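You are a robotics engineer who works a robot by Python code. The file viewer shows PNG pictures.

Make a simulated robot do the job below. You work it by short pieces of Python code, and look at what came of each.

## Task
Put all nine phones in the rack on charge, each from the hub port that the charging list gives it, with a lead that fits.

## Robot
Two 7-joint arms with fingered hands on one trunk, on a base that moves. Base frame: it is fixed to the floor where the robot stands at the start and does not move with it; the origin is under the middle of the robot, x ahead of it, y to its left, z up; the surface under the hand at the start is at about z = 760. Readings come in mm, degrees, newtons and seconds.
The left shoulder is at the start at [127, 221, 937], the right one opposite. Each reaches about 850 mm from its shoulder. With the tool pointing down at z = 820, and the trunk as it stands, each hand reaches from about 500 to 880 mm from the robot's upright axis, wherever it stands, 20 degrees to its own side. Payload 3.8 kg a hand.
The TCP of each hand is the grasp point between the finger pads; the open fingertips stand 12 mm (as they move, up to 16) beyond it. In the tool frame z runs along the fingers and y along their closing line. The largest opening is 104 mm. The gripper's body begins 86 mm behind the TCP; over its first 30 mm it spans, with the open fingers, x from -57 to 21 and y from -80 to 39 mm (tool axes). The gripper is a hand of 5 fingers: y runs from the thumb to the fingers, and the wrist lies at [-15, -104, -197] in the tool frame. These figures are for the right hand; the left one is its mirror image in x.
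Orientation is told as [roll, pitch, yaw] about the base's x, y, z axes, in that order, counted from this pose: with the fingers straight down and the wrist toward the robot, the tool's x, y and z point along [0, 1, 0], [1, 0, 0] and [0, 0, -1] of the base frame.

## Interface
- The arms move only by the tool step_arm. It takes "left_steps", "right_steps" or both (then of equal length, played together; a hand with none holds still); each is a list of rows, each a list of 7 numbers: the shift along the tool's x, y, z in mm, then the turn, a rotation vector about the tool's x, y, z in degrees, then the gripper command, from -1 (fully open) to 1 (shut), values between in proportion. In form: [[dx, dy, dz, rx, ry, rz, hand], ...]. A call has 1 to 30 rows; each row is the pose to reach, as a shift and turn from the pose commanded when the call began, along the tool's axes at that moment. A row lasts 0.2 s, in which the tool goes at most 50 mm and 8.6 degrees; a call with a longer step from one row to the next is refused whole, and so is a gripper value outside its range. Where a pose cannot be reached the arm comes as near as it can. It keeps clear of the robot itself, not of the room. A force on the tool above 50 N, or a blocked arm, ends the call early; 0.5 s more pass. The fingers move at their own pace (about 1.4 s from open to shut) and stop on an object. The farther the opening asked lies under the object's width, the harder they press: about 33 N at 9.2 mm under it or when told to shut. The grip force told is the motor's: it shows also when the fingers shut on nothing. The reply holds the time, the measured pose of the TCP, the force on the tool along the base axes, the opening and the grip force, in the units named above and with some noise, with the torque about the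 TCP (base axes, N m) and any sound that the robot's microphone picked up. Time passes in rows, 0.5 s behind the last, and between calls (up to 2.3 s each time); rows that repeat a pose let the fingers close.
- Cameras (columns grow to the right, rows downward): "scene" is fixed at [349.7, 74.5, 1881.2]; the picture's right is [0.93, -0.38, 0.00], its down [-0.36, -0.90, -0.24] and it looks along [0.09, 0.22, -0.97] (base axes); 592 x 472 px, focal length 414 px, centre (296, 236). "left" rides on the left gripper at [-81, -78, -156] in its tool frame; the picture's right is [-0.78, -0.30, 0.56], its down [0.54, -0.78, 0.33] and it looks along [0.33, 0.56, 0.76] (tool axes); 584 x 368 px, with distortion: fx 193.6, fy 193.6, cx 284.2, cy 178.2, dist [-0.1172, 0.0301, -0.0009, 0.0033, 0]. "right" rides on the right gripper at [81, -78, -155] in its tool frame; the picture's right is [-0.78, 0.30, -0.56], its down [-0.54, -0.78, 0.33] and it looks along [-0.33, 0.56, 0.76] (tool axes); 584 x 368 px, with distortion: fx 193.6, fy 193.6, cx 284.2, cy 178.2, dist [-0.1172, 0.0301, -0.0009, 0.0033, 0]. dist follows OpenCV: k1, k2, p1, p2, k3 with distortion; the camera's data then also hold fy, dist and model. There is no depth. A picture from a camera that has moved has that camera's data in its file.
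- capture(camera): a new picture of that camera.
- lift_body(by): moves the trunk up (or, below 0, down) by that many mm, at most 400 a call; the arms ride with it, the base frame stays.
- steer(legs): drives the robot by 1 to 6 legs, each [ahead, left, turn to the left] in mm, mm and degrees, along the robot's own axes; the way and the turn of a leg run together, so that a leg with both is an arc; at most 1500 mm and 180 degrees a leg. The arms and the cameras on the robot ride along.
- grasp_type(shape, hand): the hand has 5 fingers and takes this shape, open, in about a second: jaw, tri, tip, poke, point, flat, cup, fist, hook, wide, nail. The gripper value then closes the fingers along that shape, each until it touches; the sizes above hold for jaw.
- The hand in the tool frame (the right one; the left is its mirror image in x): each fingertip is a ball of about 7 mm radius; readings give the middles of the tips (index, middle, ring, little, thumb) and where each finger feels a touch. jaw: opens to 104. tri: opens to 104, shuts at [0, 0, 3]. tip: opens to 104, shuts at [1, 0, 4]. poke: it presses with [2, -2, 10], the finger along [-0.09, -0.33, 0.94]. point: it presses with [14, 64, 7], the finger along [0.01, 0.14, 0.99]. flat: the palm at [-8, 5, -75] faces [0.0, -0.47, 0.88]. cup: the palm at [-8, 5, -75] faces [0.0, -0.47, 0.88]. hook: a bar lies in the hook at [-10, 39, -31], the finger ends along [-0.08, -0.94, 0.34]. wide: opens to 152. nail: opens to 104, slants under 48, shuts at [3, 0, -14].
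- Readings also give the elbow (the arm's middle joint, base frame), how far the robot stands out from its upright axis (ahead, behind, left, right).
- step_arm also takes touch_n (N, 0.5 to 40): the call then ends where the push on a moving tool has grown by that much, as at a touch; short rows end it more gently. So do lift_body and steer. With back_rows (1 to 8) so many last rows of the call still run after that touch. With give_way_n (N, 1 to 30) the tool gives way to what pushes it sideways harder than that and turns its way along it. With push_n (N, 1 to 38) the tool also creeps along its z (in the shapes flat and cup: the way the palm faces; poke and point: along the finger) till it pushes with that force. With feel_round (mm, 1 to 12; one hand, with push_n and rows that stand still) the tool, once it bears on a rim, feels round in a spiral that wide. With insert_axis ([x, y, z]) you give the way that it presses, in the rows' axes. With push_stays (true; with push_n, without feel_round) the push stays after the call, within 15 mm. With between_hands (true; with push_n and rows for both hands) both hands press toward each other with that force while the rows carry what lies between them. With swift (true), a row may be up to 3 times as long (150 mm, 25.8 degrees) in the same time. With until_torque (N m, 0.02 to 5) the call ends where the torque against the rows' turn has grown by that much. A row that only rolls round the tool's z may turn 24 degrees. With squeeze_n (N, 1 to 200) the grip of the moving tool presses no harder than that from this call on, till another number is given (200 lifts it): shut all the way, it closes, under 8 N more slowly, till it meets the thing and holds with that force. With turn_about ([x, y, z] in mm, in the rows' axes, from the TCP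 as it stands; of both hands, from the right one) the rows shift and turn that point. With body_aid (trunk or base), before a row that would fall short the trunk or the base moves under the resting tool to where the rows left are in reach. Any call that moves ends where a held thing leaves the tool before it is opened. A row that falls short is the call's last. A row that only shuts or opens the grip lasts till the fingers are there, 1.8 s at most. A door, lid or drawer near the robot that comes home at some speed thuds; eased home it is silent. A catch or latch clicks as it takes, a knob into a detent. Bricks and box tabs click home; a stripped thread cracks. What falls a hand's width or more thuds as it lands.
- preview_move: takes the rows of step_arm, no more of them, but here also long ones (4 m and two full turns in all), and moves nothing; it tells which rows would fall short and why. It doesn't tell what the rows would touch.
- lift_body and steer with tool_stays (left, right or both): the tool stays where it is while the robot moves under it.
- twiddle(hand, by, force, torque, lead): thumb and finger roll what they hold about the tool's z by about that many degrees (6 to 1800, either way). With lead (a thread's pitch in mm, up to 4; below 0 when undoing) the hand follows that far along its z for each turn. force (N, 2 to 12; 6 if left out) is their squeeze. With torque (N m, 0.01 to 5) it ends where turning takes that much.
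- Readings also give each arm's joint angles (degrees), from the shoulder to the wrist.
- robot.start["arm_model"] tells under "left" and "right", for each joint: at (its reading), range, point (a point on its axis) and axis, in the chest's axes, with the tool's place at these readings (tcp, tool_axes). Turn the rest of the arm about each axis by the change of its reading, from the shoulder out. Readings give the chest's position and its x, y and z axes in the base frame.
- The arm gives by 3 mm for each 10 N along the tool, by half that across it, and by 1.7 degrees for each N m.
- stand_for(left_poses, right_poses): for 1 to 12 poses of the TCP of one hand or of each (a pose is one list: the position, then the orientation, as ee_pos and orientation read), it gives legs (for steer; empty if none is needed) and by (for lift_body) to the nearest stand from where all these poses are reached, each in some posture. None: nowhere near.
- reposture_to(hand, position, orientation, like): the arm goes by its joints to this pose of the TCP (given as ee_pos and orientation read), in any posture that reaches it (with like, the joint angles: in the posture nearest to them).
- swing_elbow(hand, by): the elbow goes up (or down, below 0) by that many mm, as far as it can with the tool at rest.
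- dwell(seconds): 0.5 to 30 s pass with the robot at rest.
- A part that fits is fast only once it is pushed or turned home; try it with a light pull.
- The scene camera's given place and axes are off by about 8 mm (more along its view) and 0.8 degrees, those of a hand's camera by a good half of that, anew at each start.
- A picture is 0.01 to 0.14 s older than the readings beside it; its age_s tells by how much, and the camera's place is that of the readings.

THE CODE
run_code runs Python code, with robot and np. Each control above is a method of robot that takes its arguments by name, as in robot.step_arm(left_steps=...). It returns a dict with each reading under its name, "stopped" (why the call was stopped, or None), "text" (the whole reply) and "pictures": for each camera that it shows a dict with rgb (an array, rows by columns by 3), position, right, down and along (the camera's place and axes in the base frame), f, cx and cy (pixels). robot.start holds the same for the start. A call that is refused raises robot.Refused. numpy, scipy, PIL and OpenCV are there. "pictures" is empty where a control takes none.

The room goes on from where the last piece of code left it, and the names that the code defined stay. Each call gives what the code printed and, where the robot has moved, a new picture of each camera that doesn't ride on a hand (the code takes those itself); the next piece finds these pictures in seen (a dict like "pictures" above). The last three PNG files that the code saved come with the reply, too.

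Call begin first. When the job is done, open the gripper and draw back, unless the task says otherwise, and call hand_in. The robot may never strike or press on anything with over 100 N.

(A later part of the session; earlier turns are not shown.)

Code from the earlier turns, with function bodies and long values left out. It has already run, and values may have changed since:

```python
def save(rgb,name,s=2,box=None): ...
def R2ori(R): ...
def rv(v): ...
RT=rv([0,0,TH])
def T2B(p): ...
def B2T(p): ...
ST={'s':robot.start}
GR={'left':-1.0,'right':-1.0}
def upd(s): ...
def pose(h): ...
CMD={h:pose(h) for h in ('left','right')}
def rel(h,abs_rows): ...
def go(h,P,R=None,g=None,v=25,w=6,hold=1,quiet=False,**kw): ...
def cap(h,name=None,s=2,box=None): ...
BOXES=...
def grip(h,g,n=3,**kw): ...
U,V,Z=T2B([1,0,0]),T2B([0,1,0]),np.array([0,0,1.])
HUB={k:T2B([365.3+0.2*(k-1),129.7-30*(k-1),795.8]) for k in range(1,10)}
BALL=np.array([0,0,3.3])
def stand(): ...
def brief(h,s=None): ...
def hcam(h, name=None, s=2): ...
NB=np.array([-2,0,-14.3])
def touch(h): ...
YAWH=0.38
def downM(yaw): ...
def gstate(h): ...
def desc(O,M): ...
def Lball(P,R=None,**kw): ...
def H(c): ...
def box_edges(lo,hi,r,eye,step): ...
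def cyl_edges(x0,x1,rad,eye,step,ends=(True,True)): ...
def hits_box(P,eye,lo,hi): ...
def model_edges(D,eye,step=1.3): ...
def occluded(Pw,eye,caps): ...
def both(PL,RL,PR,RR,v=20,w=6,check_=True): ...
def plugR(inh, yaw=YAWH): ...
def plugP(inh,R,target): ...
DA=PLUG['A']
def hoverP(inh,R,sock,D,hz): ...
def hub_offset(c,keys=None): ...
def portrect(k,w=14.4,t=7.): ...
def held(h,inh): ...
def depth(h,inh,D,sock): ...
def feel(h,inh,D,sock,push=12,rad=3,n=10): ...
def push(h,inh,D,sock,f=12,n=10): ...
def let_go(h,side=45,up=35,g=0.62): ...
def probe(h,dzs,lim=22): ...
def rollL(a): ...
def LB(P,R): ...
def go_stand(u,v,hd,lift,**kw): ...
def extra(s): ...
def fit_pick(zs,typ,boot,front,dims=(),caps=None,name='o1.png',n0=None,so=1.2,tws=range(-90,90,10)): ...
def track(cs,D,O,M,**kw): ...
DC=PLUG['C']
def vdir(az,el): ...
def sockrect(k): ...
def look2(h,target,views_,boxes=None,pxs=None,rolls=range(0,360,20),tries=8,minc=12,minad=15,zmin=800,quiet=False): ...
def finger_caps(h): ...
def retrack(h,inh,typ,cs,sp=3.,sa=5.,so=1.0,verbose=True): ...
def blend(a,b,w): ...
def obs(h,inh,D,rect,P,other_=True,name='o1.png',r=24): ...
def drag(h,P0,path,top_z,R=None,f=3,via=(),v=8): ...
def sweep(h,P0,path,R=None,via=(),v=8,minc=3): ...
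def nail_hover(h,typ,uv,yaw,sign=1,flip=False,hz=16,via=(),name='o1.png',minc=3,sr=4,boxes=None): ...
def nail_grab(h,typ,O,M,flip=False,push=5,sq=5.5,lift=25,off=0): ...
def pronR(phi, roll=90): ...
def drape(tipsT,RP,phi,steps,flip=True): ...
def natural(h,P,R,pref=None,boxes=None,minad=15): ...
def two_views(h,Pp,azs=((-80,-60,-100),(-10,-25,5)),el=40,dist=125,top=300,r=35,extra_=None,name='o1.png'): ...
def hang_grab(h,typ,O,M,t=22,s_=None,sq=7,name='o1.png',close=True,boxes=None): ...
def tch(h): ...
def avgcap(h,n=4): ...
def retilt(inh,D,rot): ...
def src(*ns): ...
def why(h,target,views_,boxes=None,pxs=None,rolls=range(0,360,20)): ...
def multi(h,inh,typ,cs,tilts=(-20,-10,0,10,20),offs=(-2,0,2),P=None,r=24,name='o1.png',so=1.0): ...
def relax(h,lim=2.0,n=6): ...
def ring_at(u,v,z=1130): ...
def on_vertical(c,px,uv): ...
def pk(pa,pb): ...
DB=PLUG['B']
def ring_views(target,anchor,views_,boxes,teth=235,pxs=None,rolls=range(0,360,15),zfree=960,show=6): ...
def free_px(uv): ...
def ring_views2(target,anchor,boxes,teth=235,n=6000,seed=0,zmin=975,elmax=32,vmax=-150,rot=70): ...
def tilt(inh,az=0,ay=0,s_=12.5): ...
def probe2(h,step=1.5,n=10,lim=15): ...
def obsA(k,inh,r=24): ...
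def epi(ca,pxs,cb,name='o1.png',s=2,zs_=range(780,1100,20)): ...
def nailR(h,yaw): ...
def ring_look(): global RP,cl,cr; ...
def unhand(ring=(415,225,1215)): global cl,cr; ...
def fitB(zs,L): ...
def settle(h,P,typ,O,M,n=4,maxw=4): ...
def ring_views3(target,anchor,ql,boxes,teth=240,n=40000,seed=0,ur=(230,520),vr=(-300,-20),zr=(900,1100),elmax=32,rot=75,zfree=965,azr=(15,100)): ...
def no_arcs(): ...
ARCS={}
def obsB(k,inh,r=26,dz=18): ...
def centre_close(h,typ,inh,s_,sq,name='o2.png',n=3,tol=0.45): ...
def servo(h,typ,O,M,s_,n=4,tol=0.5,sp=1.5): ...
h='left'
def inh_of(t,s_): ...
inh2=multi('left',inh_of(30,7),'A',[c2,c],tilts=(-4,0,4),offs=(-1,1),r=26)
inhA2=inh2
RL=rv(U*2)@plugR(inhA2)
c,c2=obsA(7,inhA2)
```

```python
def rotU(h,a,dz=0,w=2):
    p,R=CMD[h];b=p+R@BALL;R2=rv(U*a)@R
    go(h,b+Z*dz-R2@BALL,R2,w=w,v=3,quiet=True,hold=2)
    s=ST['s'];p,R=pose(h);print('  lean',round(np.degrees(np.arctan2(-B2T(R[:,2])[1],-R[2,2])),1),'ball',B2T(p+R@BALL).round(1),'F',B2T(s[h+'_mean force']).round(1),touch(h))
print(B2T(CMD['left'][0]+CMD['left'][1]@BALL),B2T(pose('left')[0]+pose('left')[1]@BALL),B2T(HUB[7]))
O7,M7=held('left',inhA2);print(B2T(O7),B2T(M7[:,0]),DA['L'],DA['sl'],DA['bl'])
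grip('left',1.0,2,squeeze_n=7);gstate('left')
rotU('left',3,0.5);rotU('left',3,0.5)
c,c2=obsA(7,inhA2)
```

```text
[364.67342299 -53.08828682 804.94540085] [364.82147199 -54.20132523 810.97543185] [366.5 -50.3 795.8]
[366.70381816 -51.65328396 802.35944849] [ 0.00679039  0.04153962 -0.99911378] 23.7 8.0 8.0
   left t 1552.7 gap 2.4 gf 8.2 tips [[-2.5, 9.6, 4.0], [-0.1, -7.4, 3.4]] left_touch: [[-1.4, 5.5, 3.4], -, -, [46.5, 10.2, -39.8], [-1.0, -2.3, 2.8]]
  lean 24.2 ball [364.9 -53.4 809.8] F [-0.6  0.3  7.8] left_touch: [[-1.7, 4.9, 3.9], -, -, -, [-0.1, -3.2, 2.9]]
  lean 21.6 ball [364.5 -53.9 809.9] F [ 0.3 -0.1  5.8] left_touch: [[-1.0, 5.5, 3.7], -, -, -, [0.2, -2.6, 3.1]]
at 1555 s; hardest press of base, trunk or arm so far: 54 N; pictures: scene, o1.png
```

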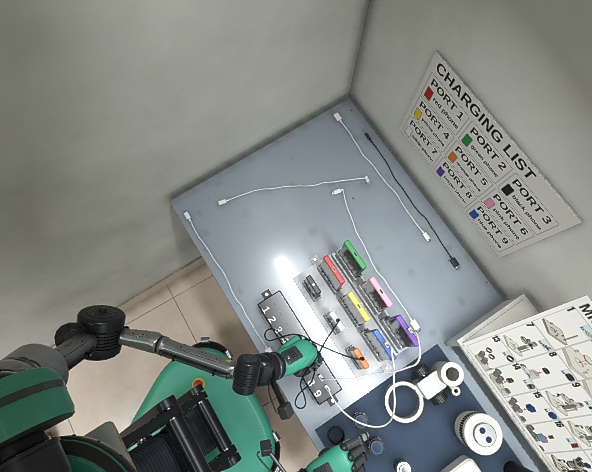

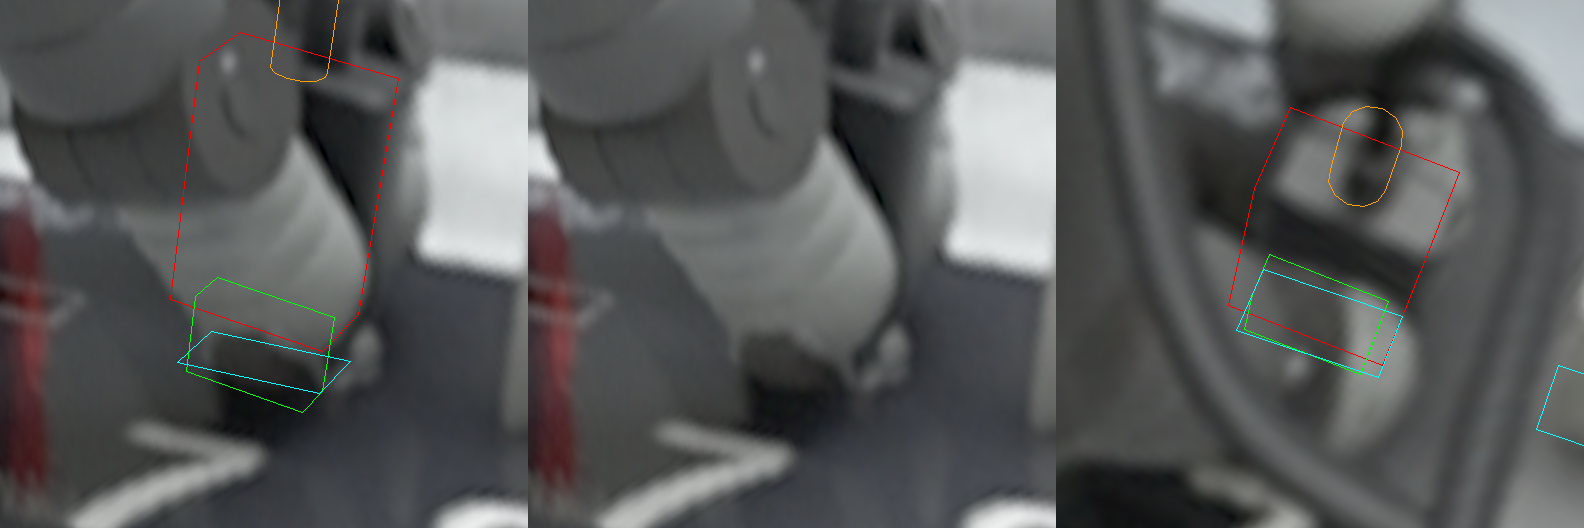

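```python
rotU('left',3,0.5);rotU('left',3,0.5)
c=avgcap('left',3);c2=avgcap('right',4)
inhA3=multi('left',inhA2,'A',[c2,c],tilts=(-15,-10,-5,0,5,10,15),offs=(-1.5,0,1.5),P=HUB[7]+Z*14,r=26)
print(depth('left',inhA3,DA,HUB[7]))
```

```text
lean 18.6 ball [364.2 -55.9 809.7] F [ 0.7 -0.4  3.5] left_touch: [[-0.9, 5.4, 4.0], -, -, -, [0.1, -1.3, 2.6]]
  lean 15.5 ball [364.  -56.2 809.4] F [ 0.3 -1.7  4.1] left_touch: [[-1.0, 6.5, 4.5], -, -, -, [0.4, -2.0, 3.2]]
  q 3.39 -5 0 O [369.5 -52.6 801.9] axis [ 0.153  0.242 -0.958] nyaw -0.8
  q 3.39 -5 -1.5 O [369.5 -52.5 801.7] axis [ 0.147  0.241 -0.959] nyaw -0.5
  q 3.39 -10 -1.5 O [369.5 -52.6 801.8] axis [ 0.15   0.24  -0.959] nyaw -1.1
  q 3.39 0 0 O [369.9 -52.5 801.5] axis [ 0.15   0.234 -0.961] nyaw -4.3
  q 3.38 -10 0 O [369.8 -52.7 801.7] axis [ 0.154  0.234 -0.96 ] nyaw -4.9
[ 4.2 -0.3 -1.5]
at 1557 s; hardest press of base, trunk or arm so far: 54 N; pictures: scene, o1.png
```

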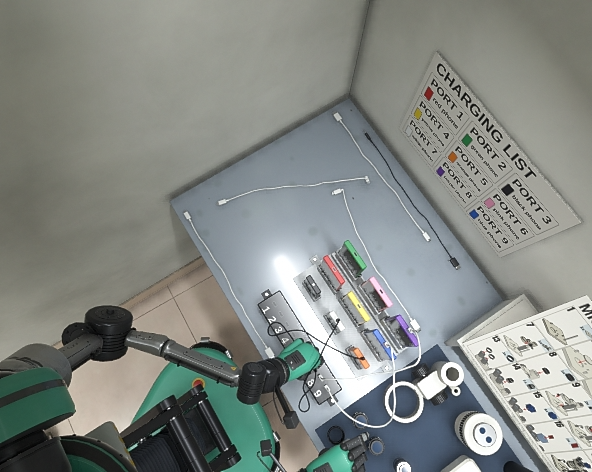

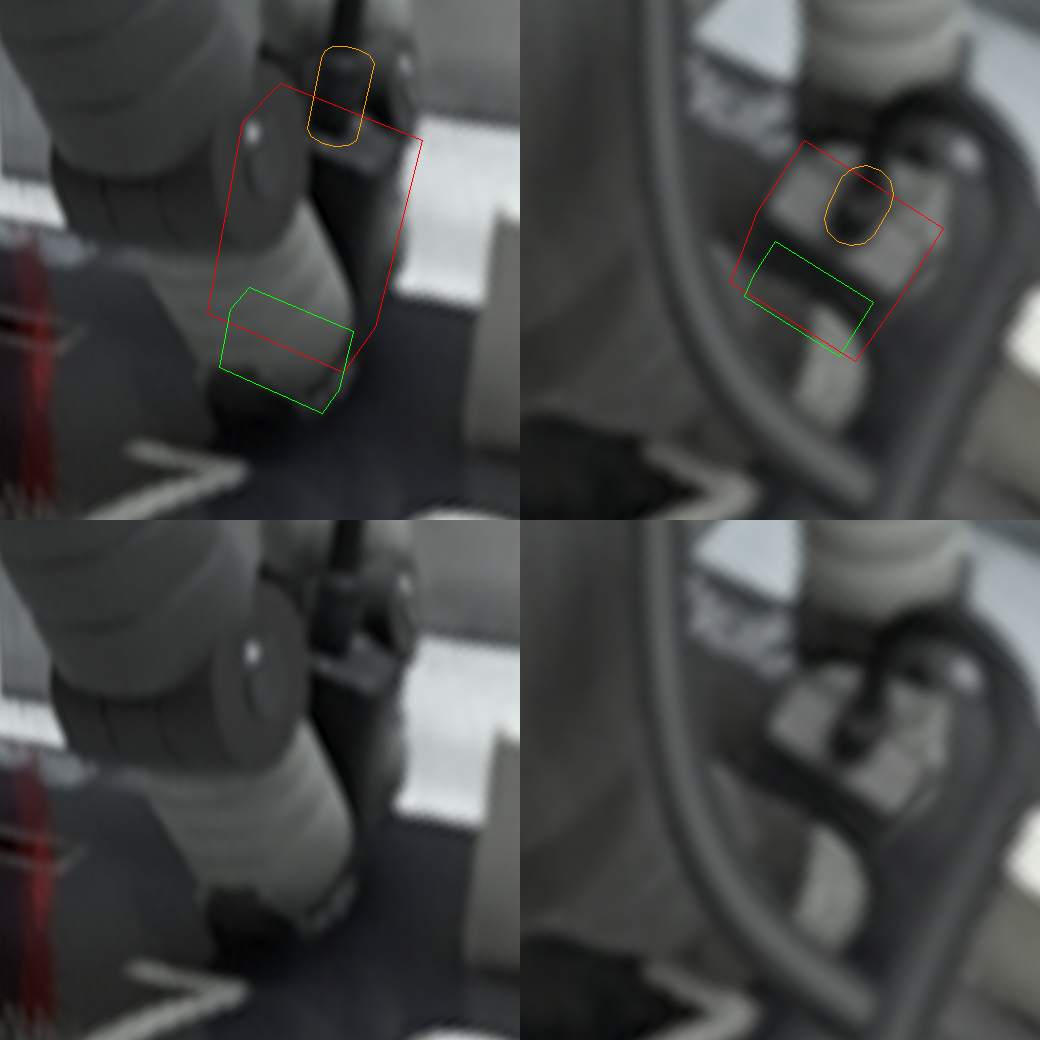

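```python
def nudge(h,d,hold=2):
    p,R=CMD[h];P=p+RT@np.array(d,float)
    s=upd(robot.step_arm(**{h+'_steps':rel(h,[(p+(P-p)*0.5,R,GR[h])]+[(P,R,GR[h])]*(1+hold))}));extra(s);CMD[h]=(P,R)
    p,R=pose(h);print('  ball',B2T(p+R@BALL).round(1),'F',B2T(s[h+'_mean force']).round(1),'gap',s[h+'_finger_gap'],'gf',s[h+'_gripper_force'],touch(h));return s
print(B2T(CMD['left'][0]+CMD['left'][1]@BALL))
grip('left',1.0,2,squeeze_n=4.5);gstate('left')
for k in range(3): nudge('left',[0.3,1.3,0])
c=avgcap('left',3);c2=avgcap('right',4)
inhA3=multi('left',inhA3,'A',[c2,c],tilts=(-15,-10,-5,0,5,10,15),offs=(-1.5,0,1.5),P=HUB[7]+Z*14,r=26)
print(depth('left',inhA3,DA,HUB[7]))
```

```text
[364.67342299 -53.08828682 806.94540085]
   left t 1557.4 gap 0.8 gf 5.2 tips [[-2.1, 9.6, 5.1], [-0.1, -7.4, 3.4]] left_touch: [[-1.2, 4.4, 4.8], -, -, -, [0.0, -2.5, 3.6]]
  ball [364.4 -54.5 809. ] F [ 1.  -2.1  2.3] gap 4.6 gf 4.6 left_touch: [[-1.0, 4.7, 4.4], -, -, -, [-0.2, -2.6, 3.2]]
  ball [364.6 -52.7 808. ] F [ 0.7 -2.4  2.6] gap 5.0 gf 4.6 left_touch: [[-0.7, 5.0, 3.4], -, -, -, [-1.7, -2.7, 3.2]]
  ball [364.7 -52.2 807.5] F [-0.3 -2.3  2.8] gap 5.0 gf 4.3 left_touch: [[-0.7, 5.7, 4.1], -, -, -, [-0.7, -2.7, 2.2]]
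  q 3.57 -5 1.5 O [373.2 -43.9 799.1] axis [ 0.255  0.29  -0.923] nyaw 1.9
  q 3.55 0 -1.5 O [370.6 -49.4 803.1] axis [ 0.253  0.29  -0.923] nyaw 1.7
  q 3.54 -10 1.5 O [373.3 -48.1 799.2] axis [ 0.316  0.124 -0.941] nyaw -8.7
  q 3.41 -5 0 O [367.5 -49.8 802.8] axis [ 0.119  0.198 -0.973] nyaw -0.6
  q 3.37 0 0 O [368.3 -49.4 802.6] axis [ 0.157  0.282 -0.946] nyaw -8.5
[ 8.7  8.7 -4.1]
at 1560 s; hardest press of base, trunk or arm so far: 54 N; pictures: scene, o1.png
```

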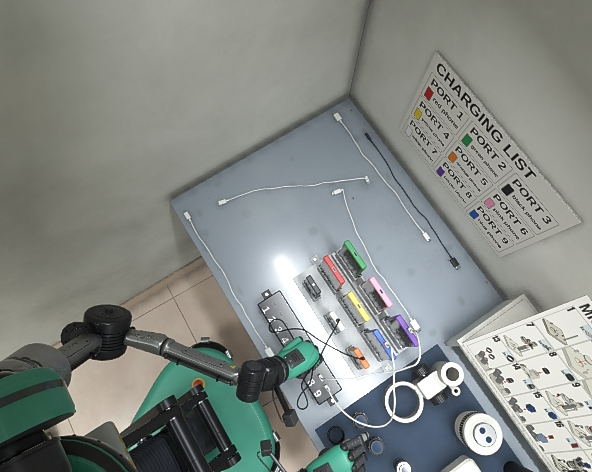

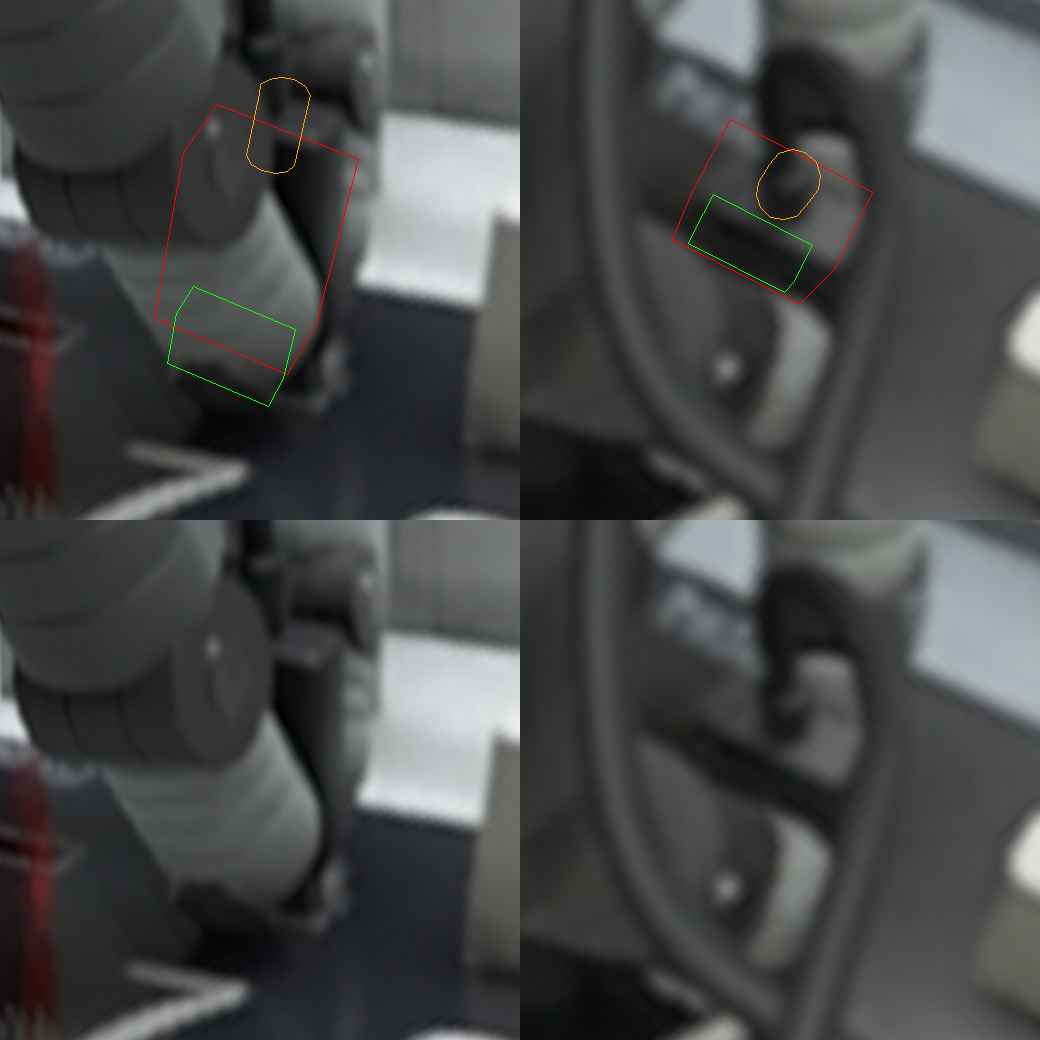

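```python
nudge('left',[0,-0.8,0])
grip('left',1.0,2,squeeze_n=20);gstate('left')
ok=probe2('left',1.5,8,17);print(ok,touch('left'))
p,R=pose('left');Mu=downM(YAWH);inhU=(R.T@(HUB[7]+Z*0.3-p),R.T@Mu)
c,c2=obsA(7,inhU,r=24)
```

```text
ball [365.  -52.5 807.5] F [-0.6 -1.6  2.9] gap 5.1 gf 4.9 left_touch: [[-1.6, 5.3, 4.0], -, -, -, [-1.2, -2.6, 2.7]]
   left t 1561.9 gap 2.8 gf 20.0 tips [[-0.6, 10.2, 4.0], [0.2, -7.1, 2.4]] left_touch: [[-0.9, 6.5, 4.2], -, -, -, [0.2, -1.4, 2.9]]
  z 811.7 F [-1.1 -3.2  4.6] gap 2.8 gf 20.1
  z 811.2 F [-0.5 -3.2  6.8] gap 2.8 gf 20.4
  z 810.7 F [-1.3 -3.7  7.6] gap 2.7 gf 19.9
  z 810.0 F [-0.7 -3.8  8.9] gap 2.7 gf 20.3
  z 810.2 F [-0.6 -2.7 10.5] gap 2.7 gf 20.1
  z 808.6 F [-1. -3. 12.] gap 2.7 gf 20.0
  z 808.2 F [-1.3 -2.9 12.7] gap 2.7 gf 20.2
  z 809.1 F [-1.7 -1.5 16.5] gap 3.1 gf 20.7
False left_touch: [[-0.9, 6.6, 3.5], -, -, -, [0.8, -2.7, 4.9]]
at 1568 s; hardest press of base, trunk or arm so far: 54 N; pictures: scene, o1.png
```

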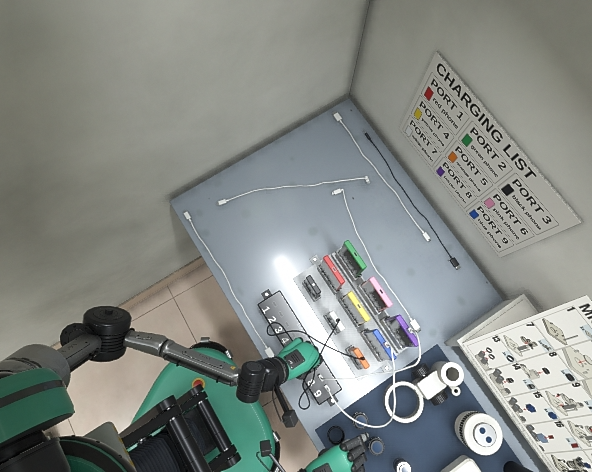

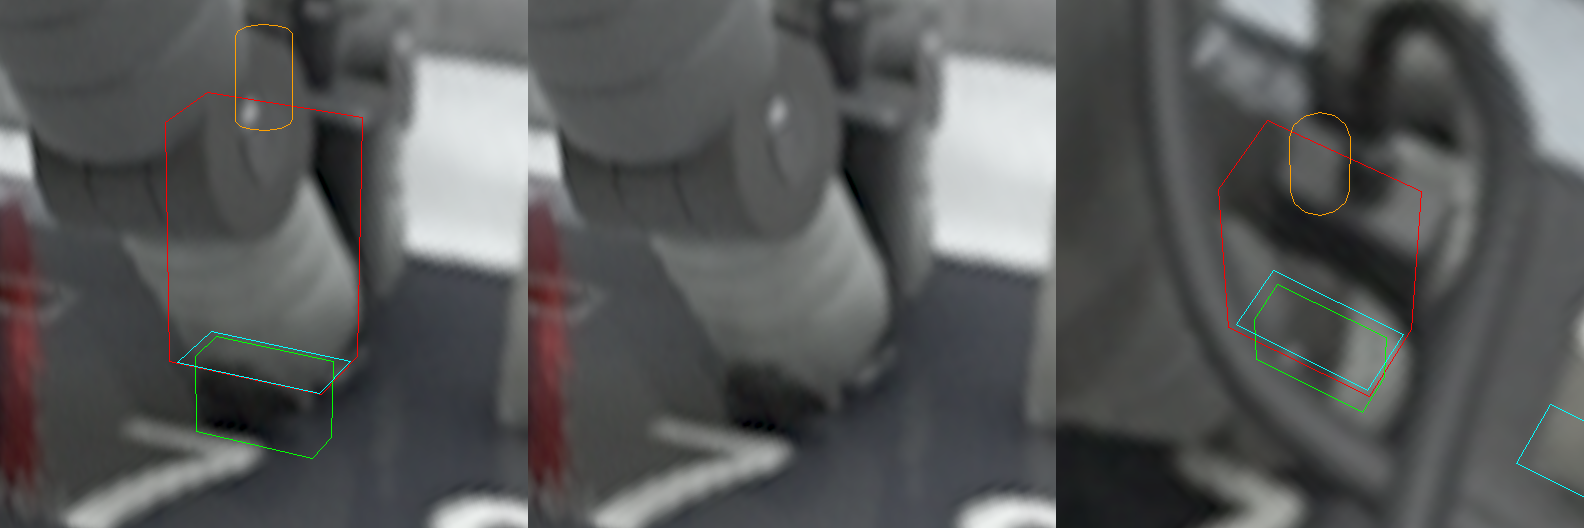

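```python
for k in range(3): nudge('left',[0,0,2.8])
c2a=avgcap('right',4);print(hub_offset(c2a));print('az',np.degrees(np.arctan2(*B2T(HUB[7]-c2a['position'])[1::-1])),B2T(c2a['position']))
c=avgcap('left',3);print(hub_offset(c))
go('right',CMD['right'][0]+Z*45,v=12)
bx=dict(BOXES);bx.update({k:ARCS[k] for k in('arc8','arc9')})
c2=look2('right',HUB[7]+Z*12,[(a,e,d) for d in (150,180,210) for e in (35,45,28) for a in (75,65,85)],boxes=bx)
if c2 is not None:
    c2=avgcap('right',4);print(hub_offset(c2));c,c2=obsA(7,inhU,r=26);save(c2['rgb'],'o2.png')
```

```text
ball [364.6 -54.4 806. ] F [-0.5 -1.9 12. ] gap 3.1 gf 20.0 left_touch: [[-1.2, 6.0, 3.4], -, -, -, [1.3, -2.8, 3.5]]
  ball [364.6 -53.9 806.2] F [ 0.3 -3.2  7. ] gap 3.1 gf 19.6 left_touch: [[-0.5, 5.7, 4.3], -, -, -, [0.2, -2.5, 2.7]]
  ball [364.6 -53.9 806.4] F [-0.2 -2.6  3.4] gap 2.8 gf 20.1 left_touch: [[-1.0, 5.5, 3.4], -, -, -, [0.3, -1.8, 3.1]]
[(8, [1.45, -0.45]), (9, [1.47, -0.55])]
az 25.573373243194645 [ 196.2679634  -131.7642762   893.33074294]
[(8, [-0.65, -1.65])]
right T [ 362.5 -234.1  888.6] ori [-6.7, -43.5, 11.0] F [ 0.1  0.7 -0.1] gap 40.6 gf 0.0 q [ -3  45 -39 124 -53 -55  82] elb [ -71 -468 1007]
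right T [ 206.8 -128.   808.8] ori [-19.6, 66.9, -67.9] F [-0.4 -0.  -0.4] gap 40.6 gf 0.0 q [ 21  41 -43 104  73 -90 103] elb [  26 -448 1010]
   view (85, 45, 180, (100, 100))
[(7, [0.15, -1.11]), (8, [0.26, -0.9]), (9, [0.34, -0.93])]
at 1578 s; hardest press of base, trunk or arm so far: 54 N; pictures: scene, o1.png, o2.png
```

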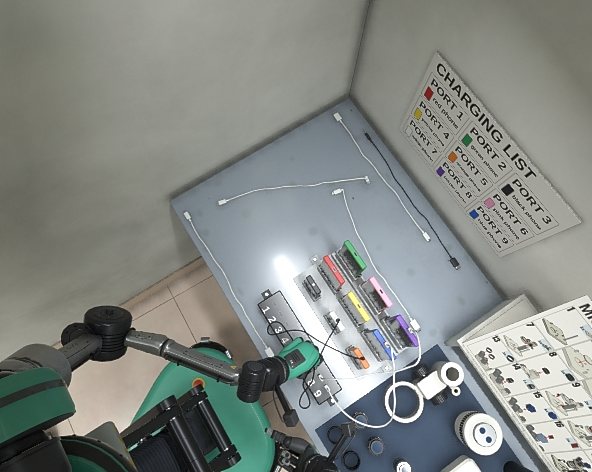

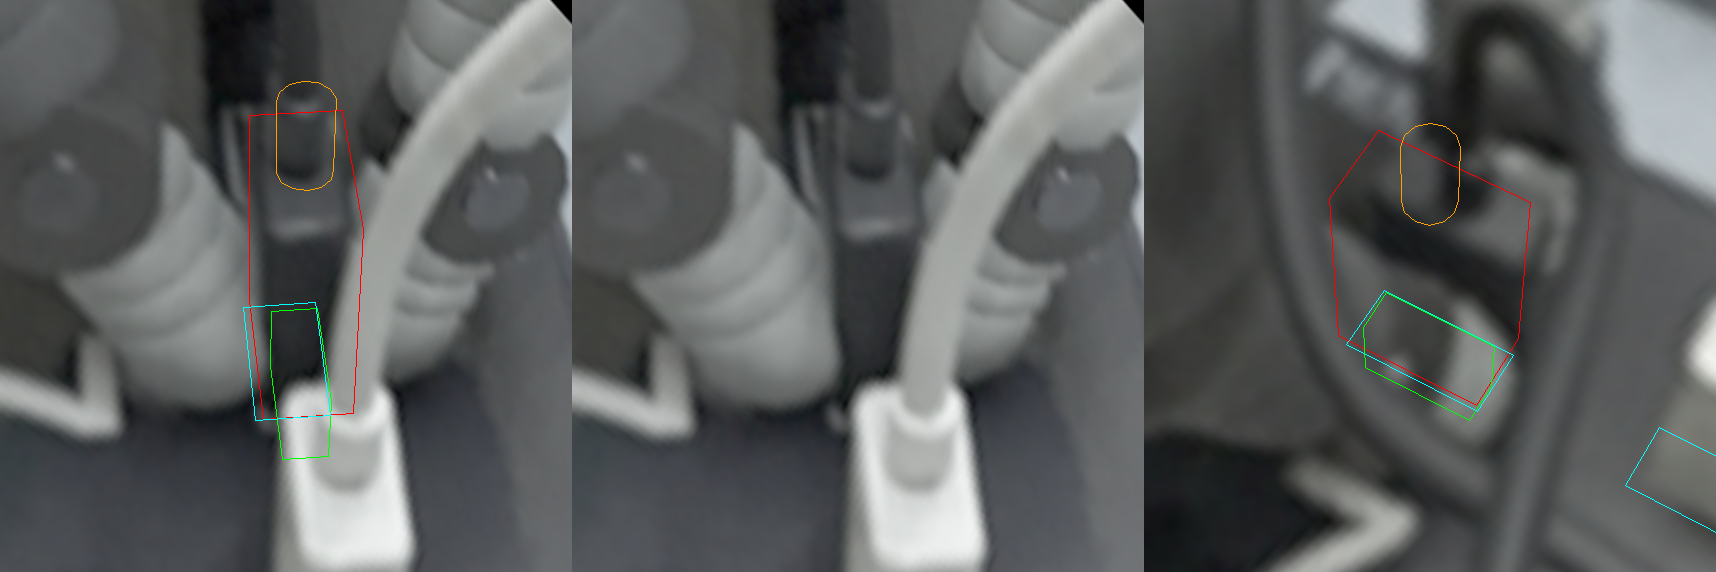

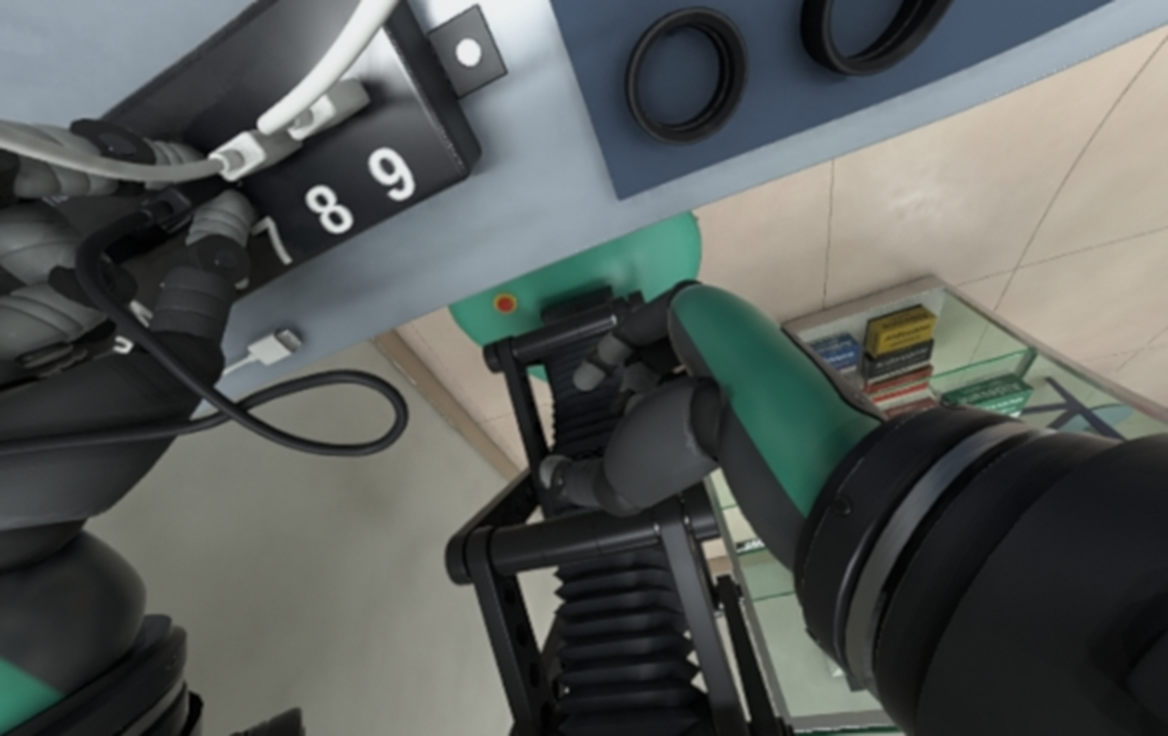

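```python
def rotP(h,axis,a,P,dz=0,w=2):
    p,R=CMD[h];pm,Rm=pose(h);Pc=P+(p-pm);Q=rv(axis*a)
    go(h,Pc+Q@(p-Pc)+Z*dz,Q@R,w=w,v=3,quiet=True,hold=2)
    s=ST['s'];p,R=pose(h);print('  lean',round(np.degrees(np.arctan2(-B2T(R[:,2])[1],-R[2,2])),1),'ball',B2T(p+R@BALL).round(1),'F',B2T(s[h+'_mean force']).round(1),touch(h))
nudge('left',[0,-1.5,0])
rotP('left',U,-3,HUB[7]-Z*2);rotP('left',U,-2.5,HUB[7]-Z*2)
ok=probe2('left',1.5,7,15);print(ok,touch('left'))
p,R=pose('left');inhU=(R.T@(HUB[7]+Z*0.3-p),R.T@Mu)
c,c2=obsA(7,inhU,r=24)
```

```text
ball [366.  -53.6 805. ] F [-0.1 -1.4  3.7] gap 2.8 gf 20.3 left_touch: [[-0.9, 6.1, 4.4], -, -, -, [0.0, -2.1, 2.8]]
  lean 18.3 ball [366.2 -53.2 805.4] F [-2.2 -1.3  2.2] left_touch: [[-1.1, 5.7, 4.3], -, -, -, [-0.4, -1.9, 3.0]]
  lean 20.5 ball [365.1 -51.5 805.4] F [-1.7 -1.2  2.9] left_touch: [[-1.9, 5.8, 4.2], -, -, -, [-0.4, -2.0, 3.7]]
  z 808.3 F [-1.9 -2.1  4.3] gap 2.6 gf 20.0
  z 808.2 F [-1.5 -0.8  6.5] gap 2.6 gf 19.8
  z 808.1 F [-1.9 -0.6 10.3] gap 2.7 gf 19.6
  z 808.0 F [-3.  -0.7 11.5] gap 2.7 gf 20.2
  z 808.0 F [-3.4 -1.2 13.4] gap 2.7 gf 19.9
  z 808.6 F [-3.5  0.6 16.7] gap 2.7 gf 20.3
False left_touch: [[-1.3, 6.1, 3.6], -, -, -, [1.9, -2.2, 5.4]]
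at 1585 s; hardest press of base, trunk or arm so far: 54 N; pictures: scene, o1.png
```

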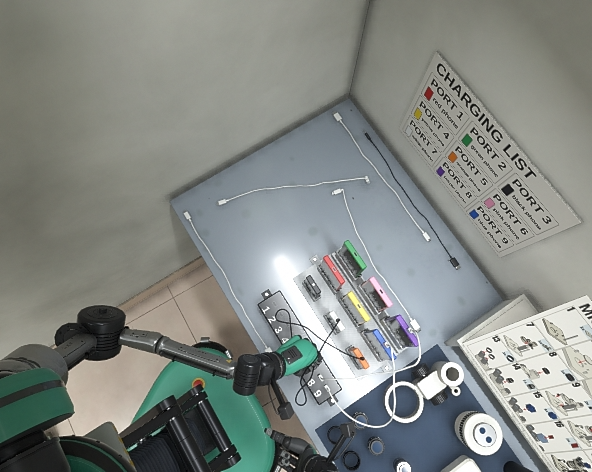

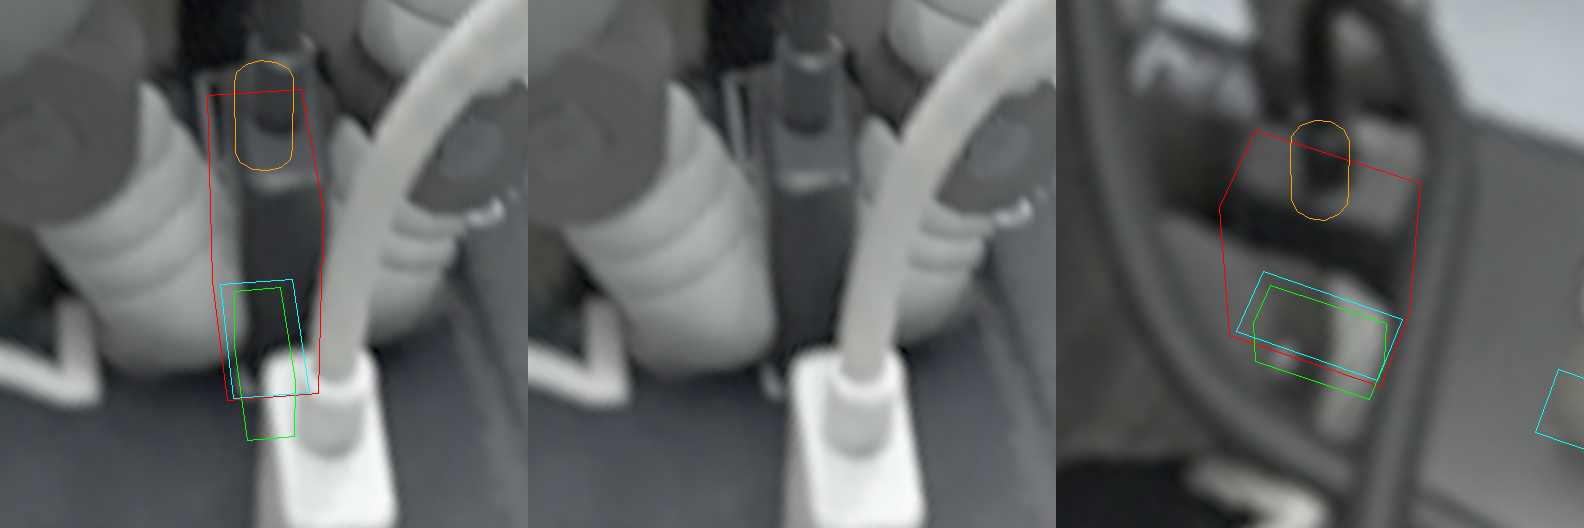

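```python
for k in range(3): nudge('left',[-0.3,0,3.0])
CMD['left']=pose('left')
grip('left',0.72,2);gstate('left')
nudge('left',[0,0,4.5]);nudge('left',[0,0,4.5])
p,R=pose('left');inhU=(R.T@(HUB[7]+Z*3-p),R.T@Mu)
c,c2=obsA(7,inhU,r=24)
```

```text
ball [364.7 -52.2 805.5] F [-1.5 -0.5 13.1] gap 2.7 gf 20.2 left_touch: [[-1.3, 5.8, 4.1], -, -, -, [1.3, -3.2, 3.5]]
  ball [364.8 -52.2 805.7] F [-1.1 -0.9  8.5] gap 2.4 gf 20.1 left_touch: [[-0.1, 5.9, 3.6], -, -, -, [-0.3, -1.7, 3.0]]
  ball [364.7 -52.2 806. ] F [-1.  -1.6  3.8] gap 2.4 gf 19.8 left_touch: [[-1.2, 6.5, 3.5], -, -, -, [0.5, -2.2, 2.5]]
   left t 1588.6 gap 14.6 gf 0.0 tips [[-0.5, 14.6, 4.0], [-0.2, -14.5, 3.1]] left_touch: [-, -, -, -, [5.7, -16.8, 11.5]]
  ball [363.3 -53.1 809.3] F [-1.3 -1.   1. ] gap 14.5 gf 0.1 None
  ball [364.  -53.2 813.2] F [ 0.6 -0.1 -0.2] gap 14.5 gf 0.0 None
at 1591 s; hardest press of base, trunk or arm so far: 54 N; pictures: scene, o1.png
```

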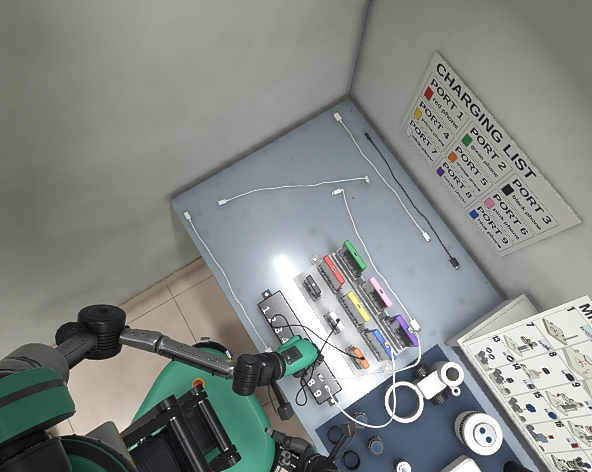

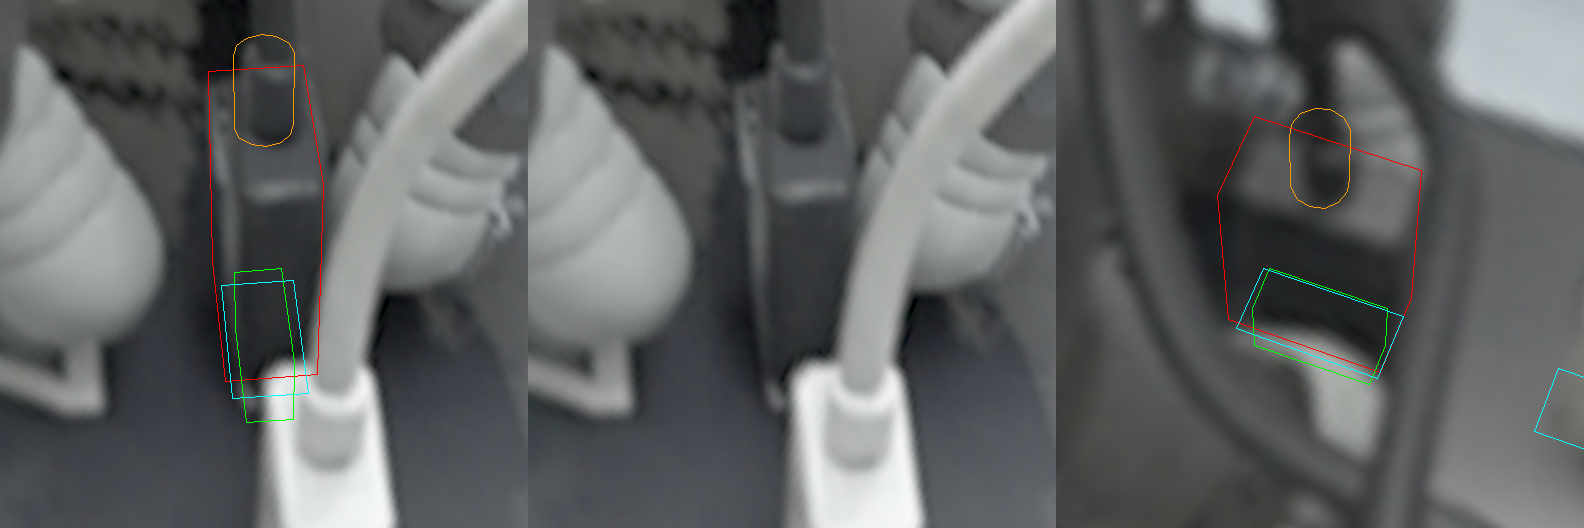

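```python
nudge('left',[2.3,1.6,1.5])
grip('left',1.0,4,squeeze_n=22);gstate('left');s=upd(robot.dwell(seconds=.5));brief('left')
ok=probe2('left',1.6,10,19);print(ok,touch('left'))
p,R=pose('left');inhU=(R.T@(HUB[7]+Z*0.3-p),R.T@Mu)
c,c2=obsA(7,inhU,r=24)
```

```text
ball [365.9 -50.2 814.4] F [0.2 0.  0.6] gap 14.5 gf 0.1 None
   left t 1593.4 gap 0.1 gf 22.4 tips [[-2.3, 5.8, 3.6], [1.1, -9.6, 2.0]] left_touch: [[-0.4, 3.2, 3.9], -, -, -, [0.9, -5.0, 2.8]]
left T [367.7 -49.4 819. ] ori [-21.5, -2.6, 18.2] F [ 2.2 -1.5  0.3] gap 0.1 gf 21.9 q [ 18  23 -47 108   2 -63  68] elb [ 21 262 962]
  z 818.8 F [ 1.7 -1.3  3.6] gap 0.1 gf 21.7
  z 818.6 F [ 1.3 -0.9  5.2] gap 0.1 gf 22.5
  z 817.7 F [ 1.  -0.7  7.4] gap 0.1 gf 22.3
  z 816.8 F [ 1.3 -0.8  9.7] gap 0.2 gf 21.1
  >> heard: snap
  z 816.2 F [ 0.5 -1.2  9.5] gap 0.2 gf 21.9
True left_touch: [[-1.7, 3.5, 4.0], -, -, -, [1.5, -5.7, 3.2]]
at 1597 s; hardest press of base, trunk or arm so far: 54 N; pictures: scene, o1.png
```

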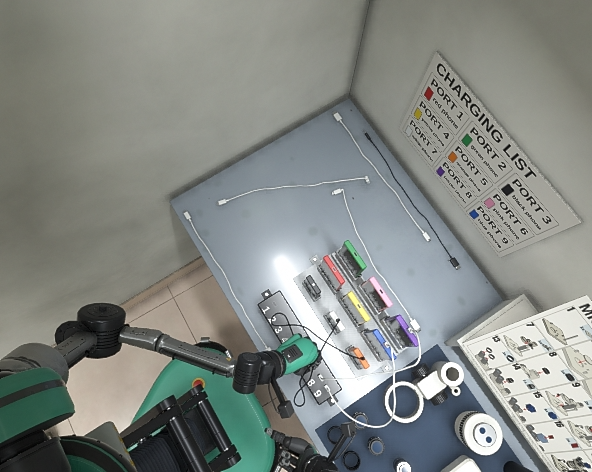

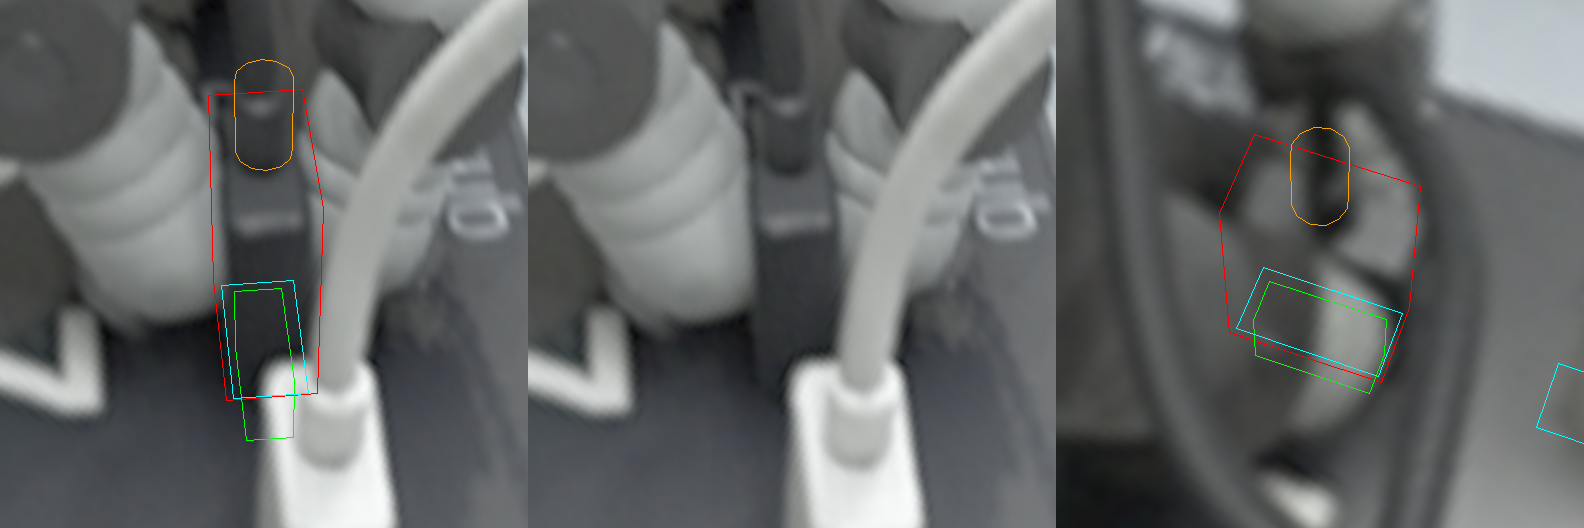

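```python
relax('left')
grip('left',0.66,2);gstate('left')
go('left',CMD['left'][0]+Z*22+V*6,v=5,touch_n=5)
c=hcam('left','o1.png')
c2=look2('right',T2B([390,-30,890]),[(a,e,d) for d in (260,300) for e in (25,35,15) for a in (70,60,80)],boxes=bx)
if c2 is not None: save(c2['rgb'],'o2.png')
cs=cap('scene');save(cs['rgb'],'o3.png',5,(220,280,420,440))
```

```text
relaxed F [ 1.4 -1.   2. ]
   left t 1600.2 gap 19.5 gf 0.1 tips [[-0.4, 16.0, 4.0], [0.5, -16.5, 3.2]] None
left T [367.9 -43.6 836.4] ori [-21.3, -2.5, 18.1] F [-0.8  0.  -0.1] gap 19.1 gf 0.0 q [ 19  24 -45 110   3 -65  67] elb [ 28 264 964]
right T [ 199.4 -136.1  873. ] ori [45.3, 75.9, -16.3] F [-0.2 -1.2  0. ] gap 40.6 gf 0.2 q [  1  54 -25 120  85 -68  96] elb [ -50 -500 1043]
   view (70, 25, 260, (100, 100))
at 1603 s; hardest press of base, trunk or arm so far: 54 N; pictures: scene, o1.png, o2.png, o3.png
```

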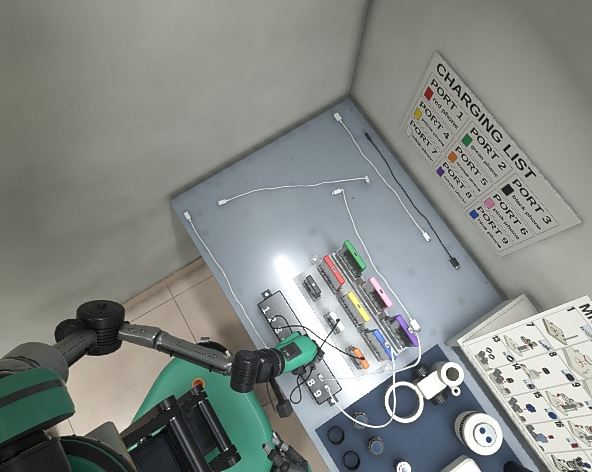

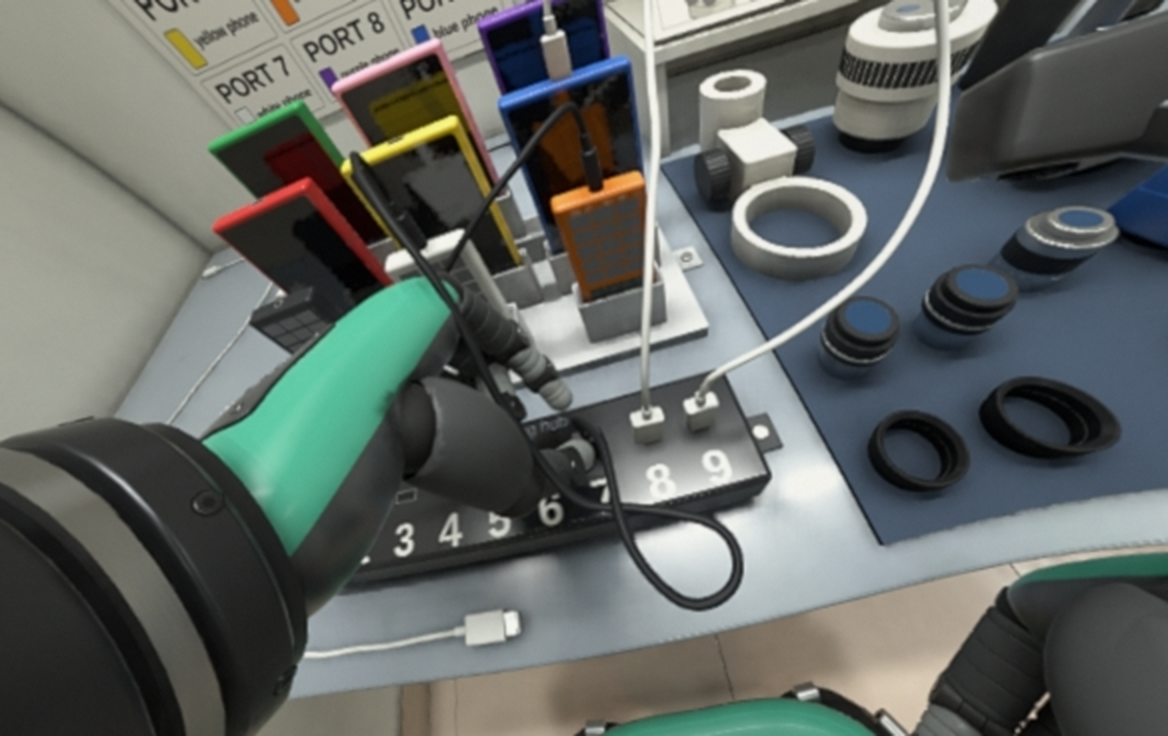

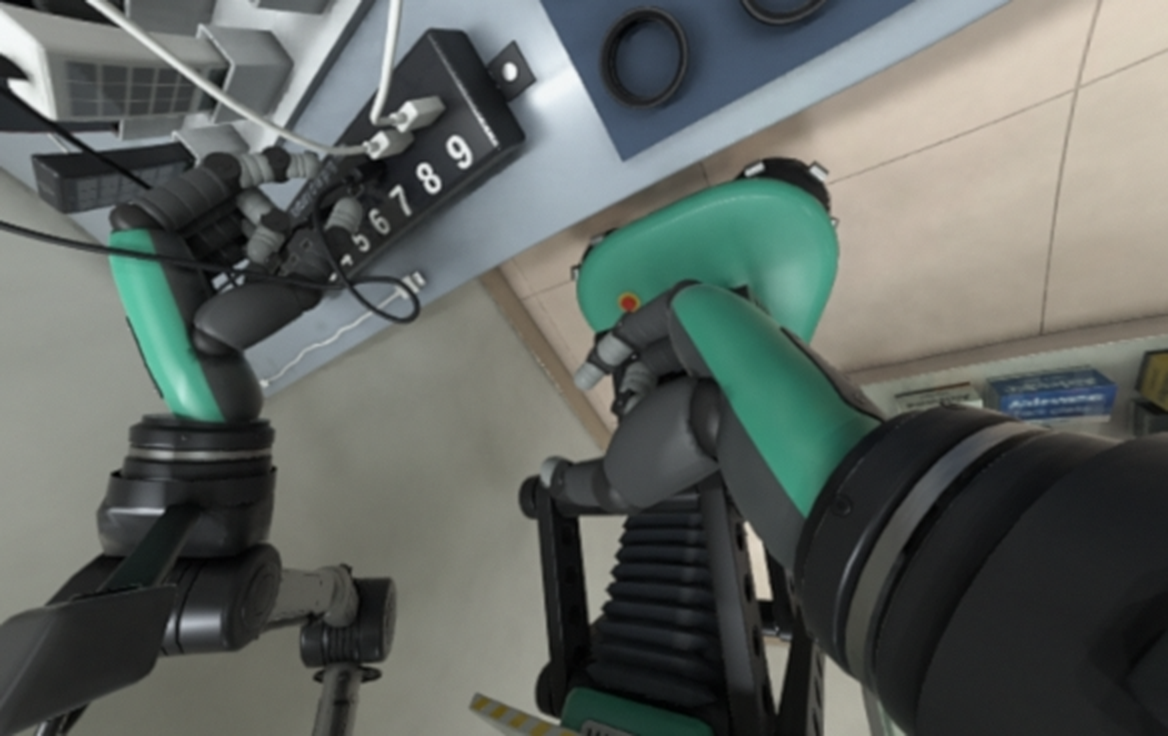

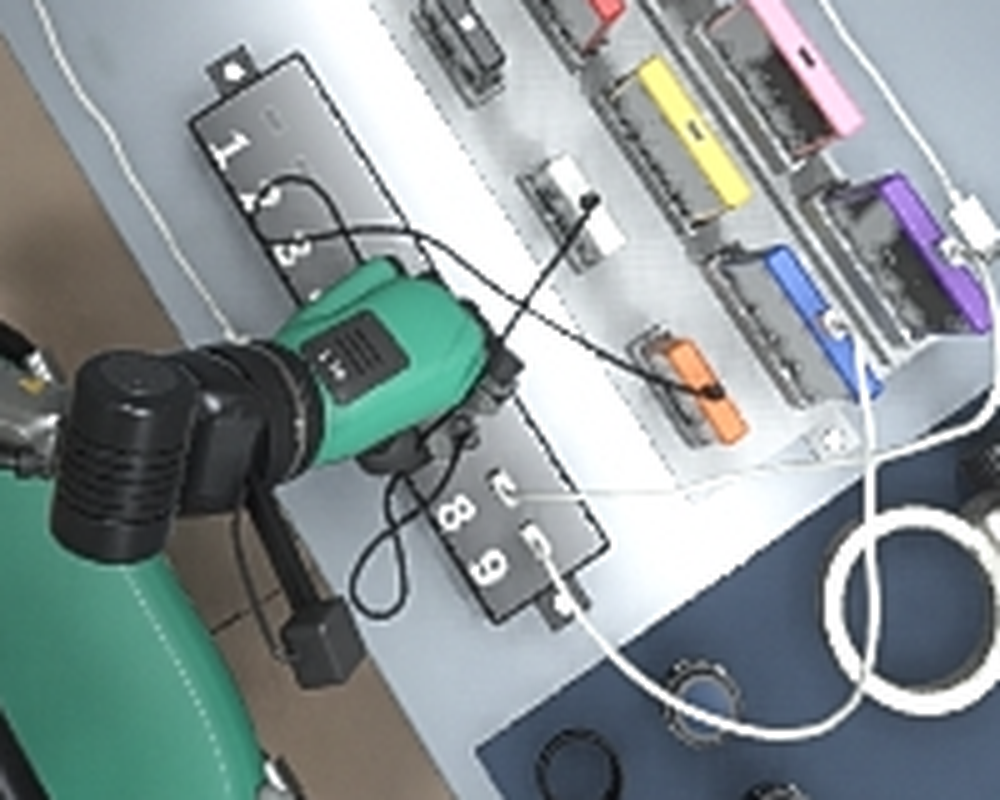

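```python
go('left',CMD['left'][0]+Z*35+V*18,v=6,touch_n=4)
go('left',CMD['left'][0]+Z*45+V*35-U*10,v=8,touch_n=4)
c2=hcam('right','o2.png');c=hcam('left','o1.png')
cs=cap('scene');save(cs['rgb'],'o3.png',5,(220,280,420,440))
```

```text
left T [367.1 -25.5 873.4] ori [-21.3, -2.5, 18.0] F [ 0.2 -0.1 -0.2] gap 19.1 gf 0.0 q [ 20  27 -42 116   8 -70  66] elb [ 28 280 973]
left T [356.6   8.7 917. ] ori [-21.3, -2.5, 18.0] F [0.2 0.2 0.7] gap 19.1 gf 0.1 q [ 20  33 -37 125  15 -75  64] elb [ 24 314 989]
at 1608 s; hardest press of base, trunk or arm so far: 54 N; pictures: scene, o2.png, o1.png, o3.png
```

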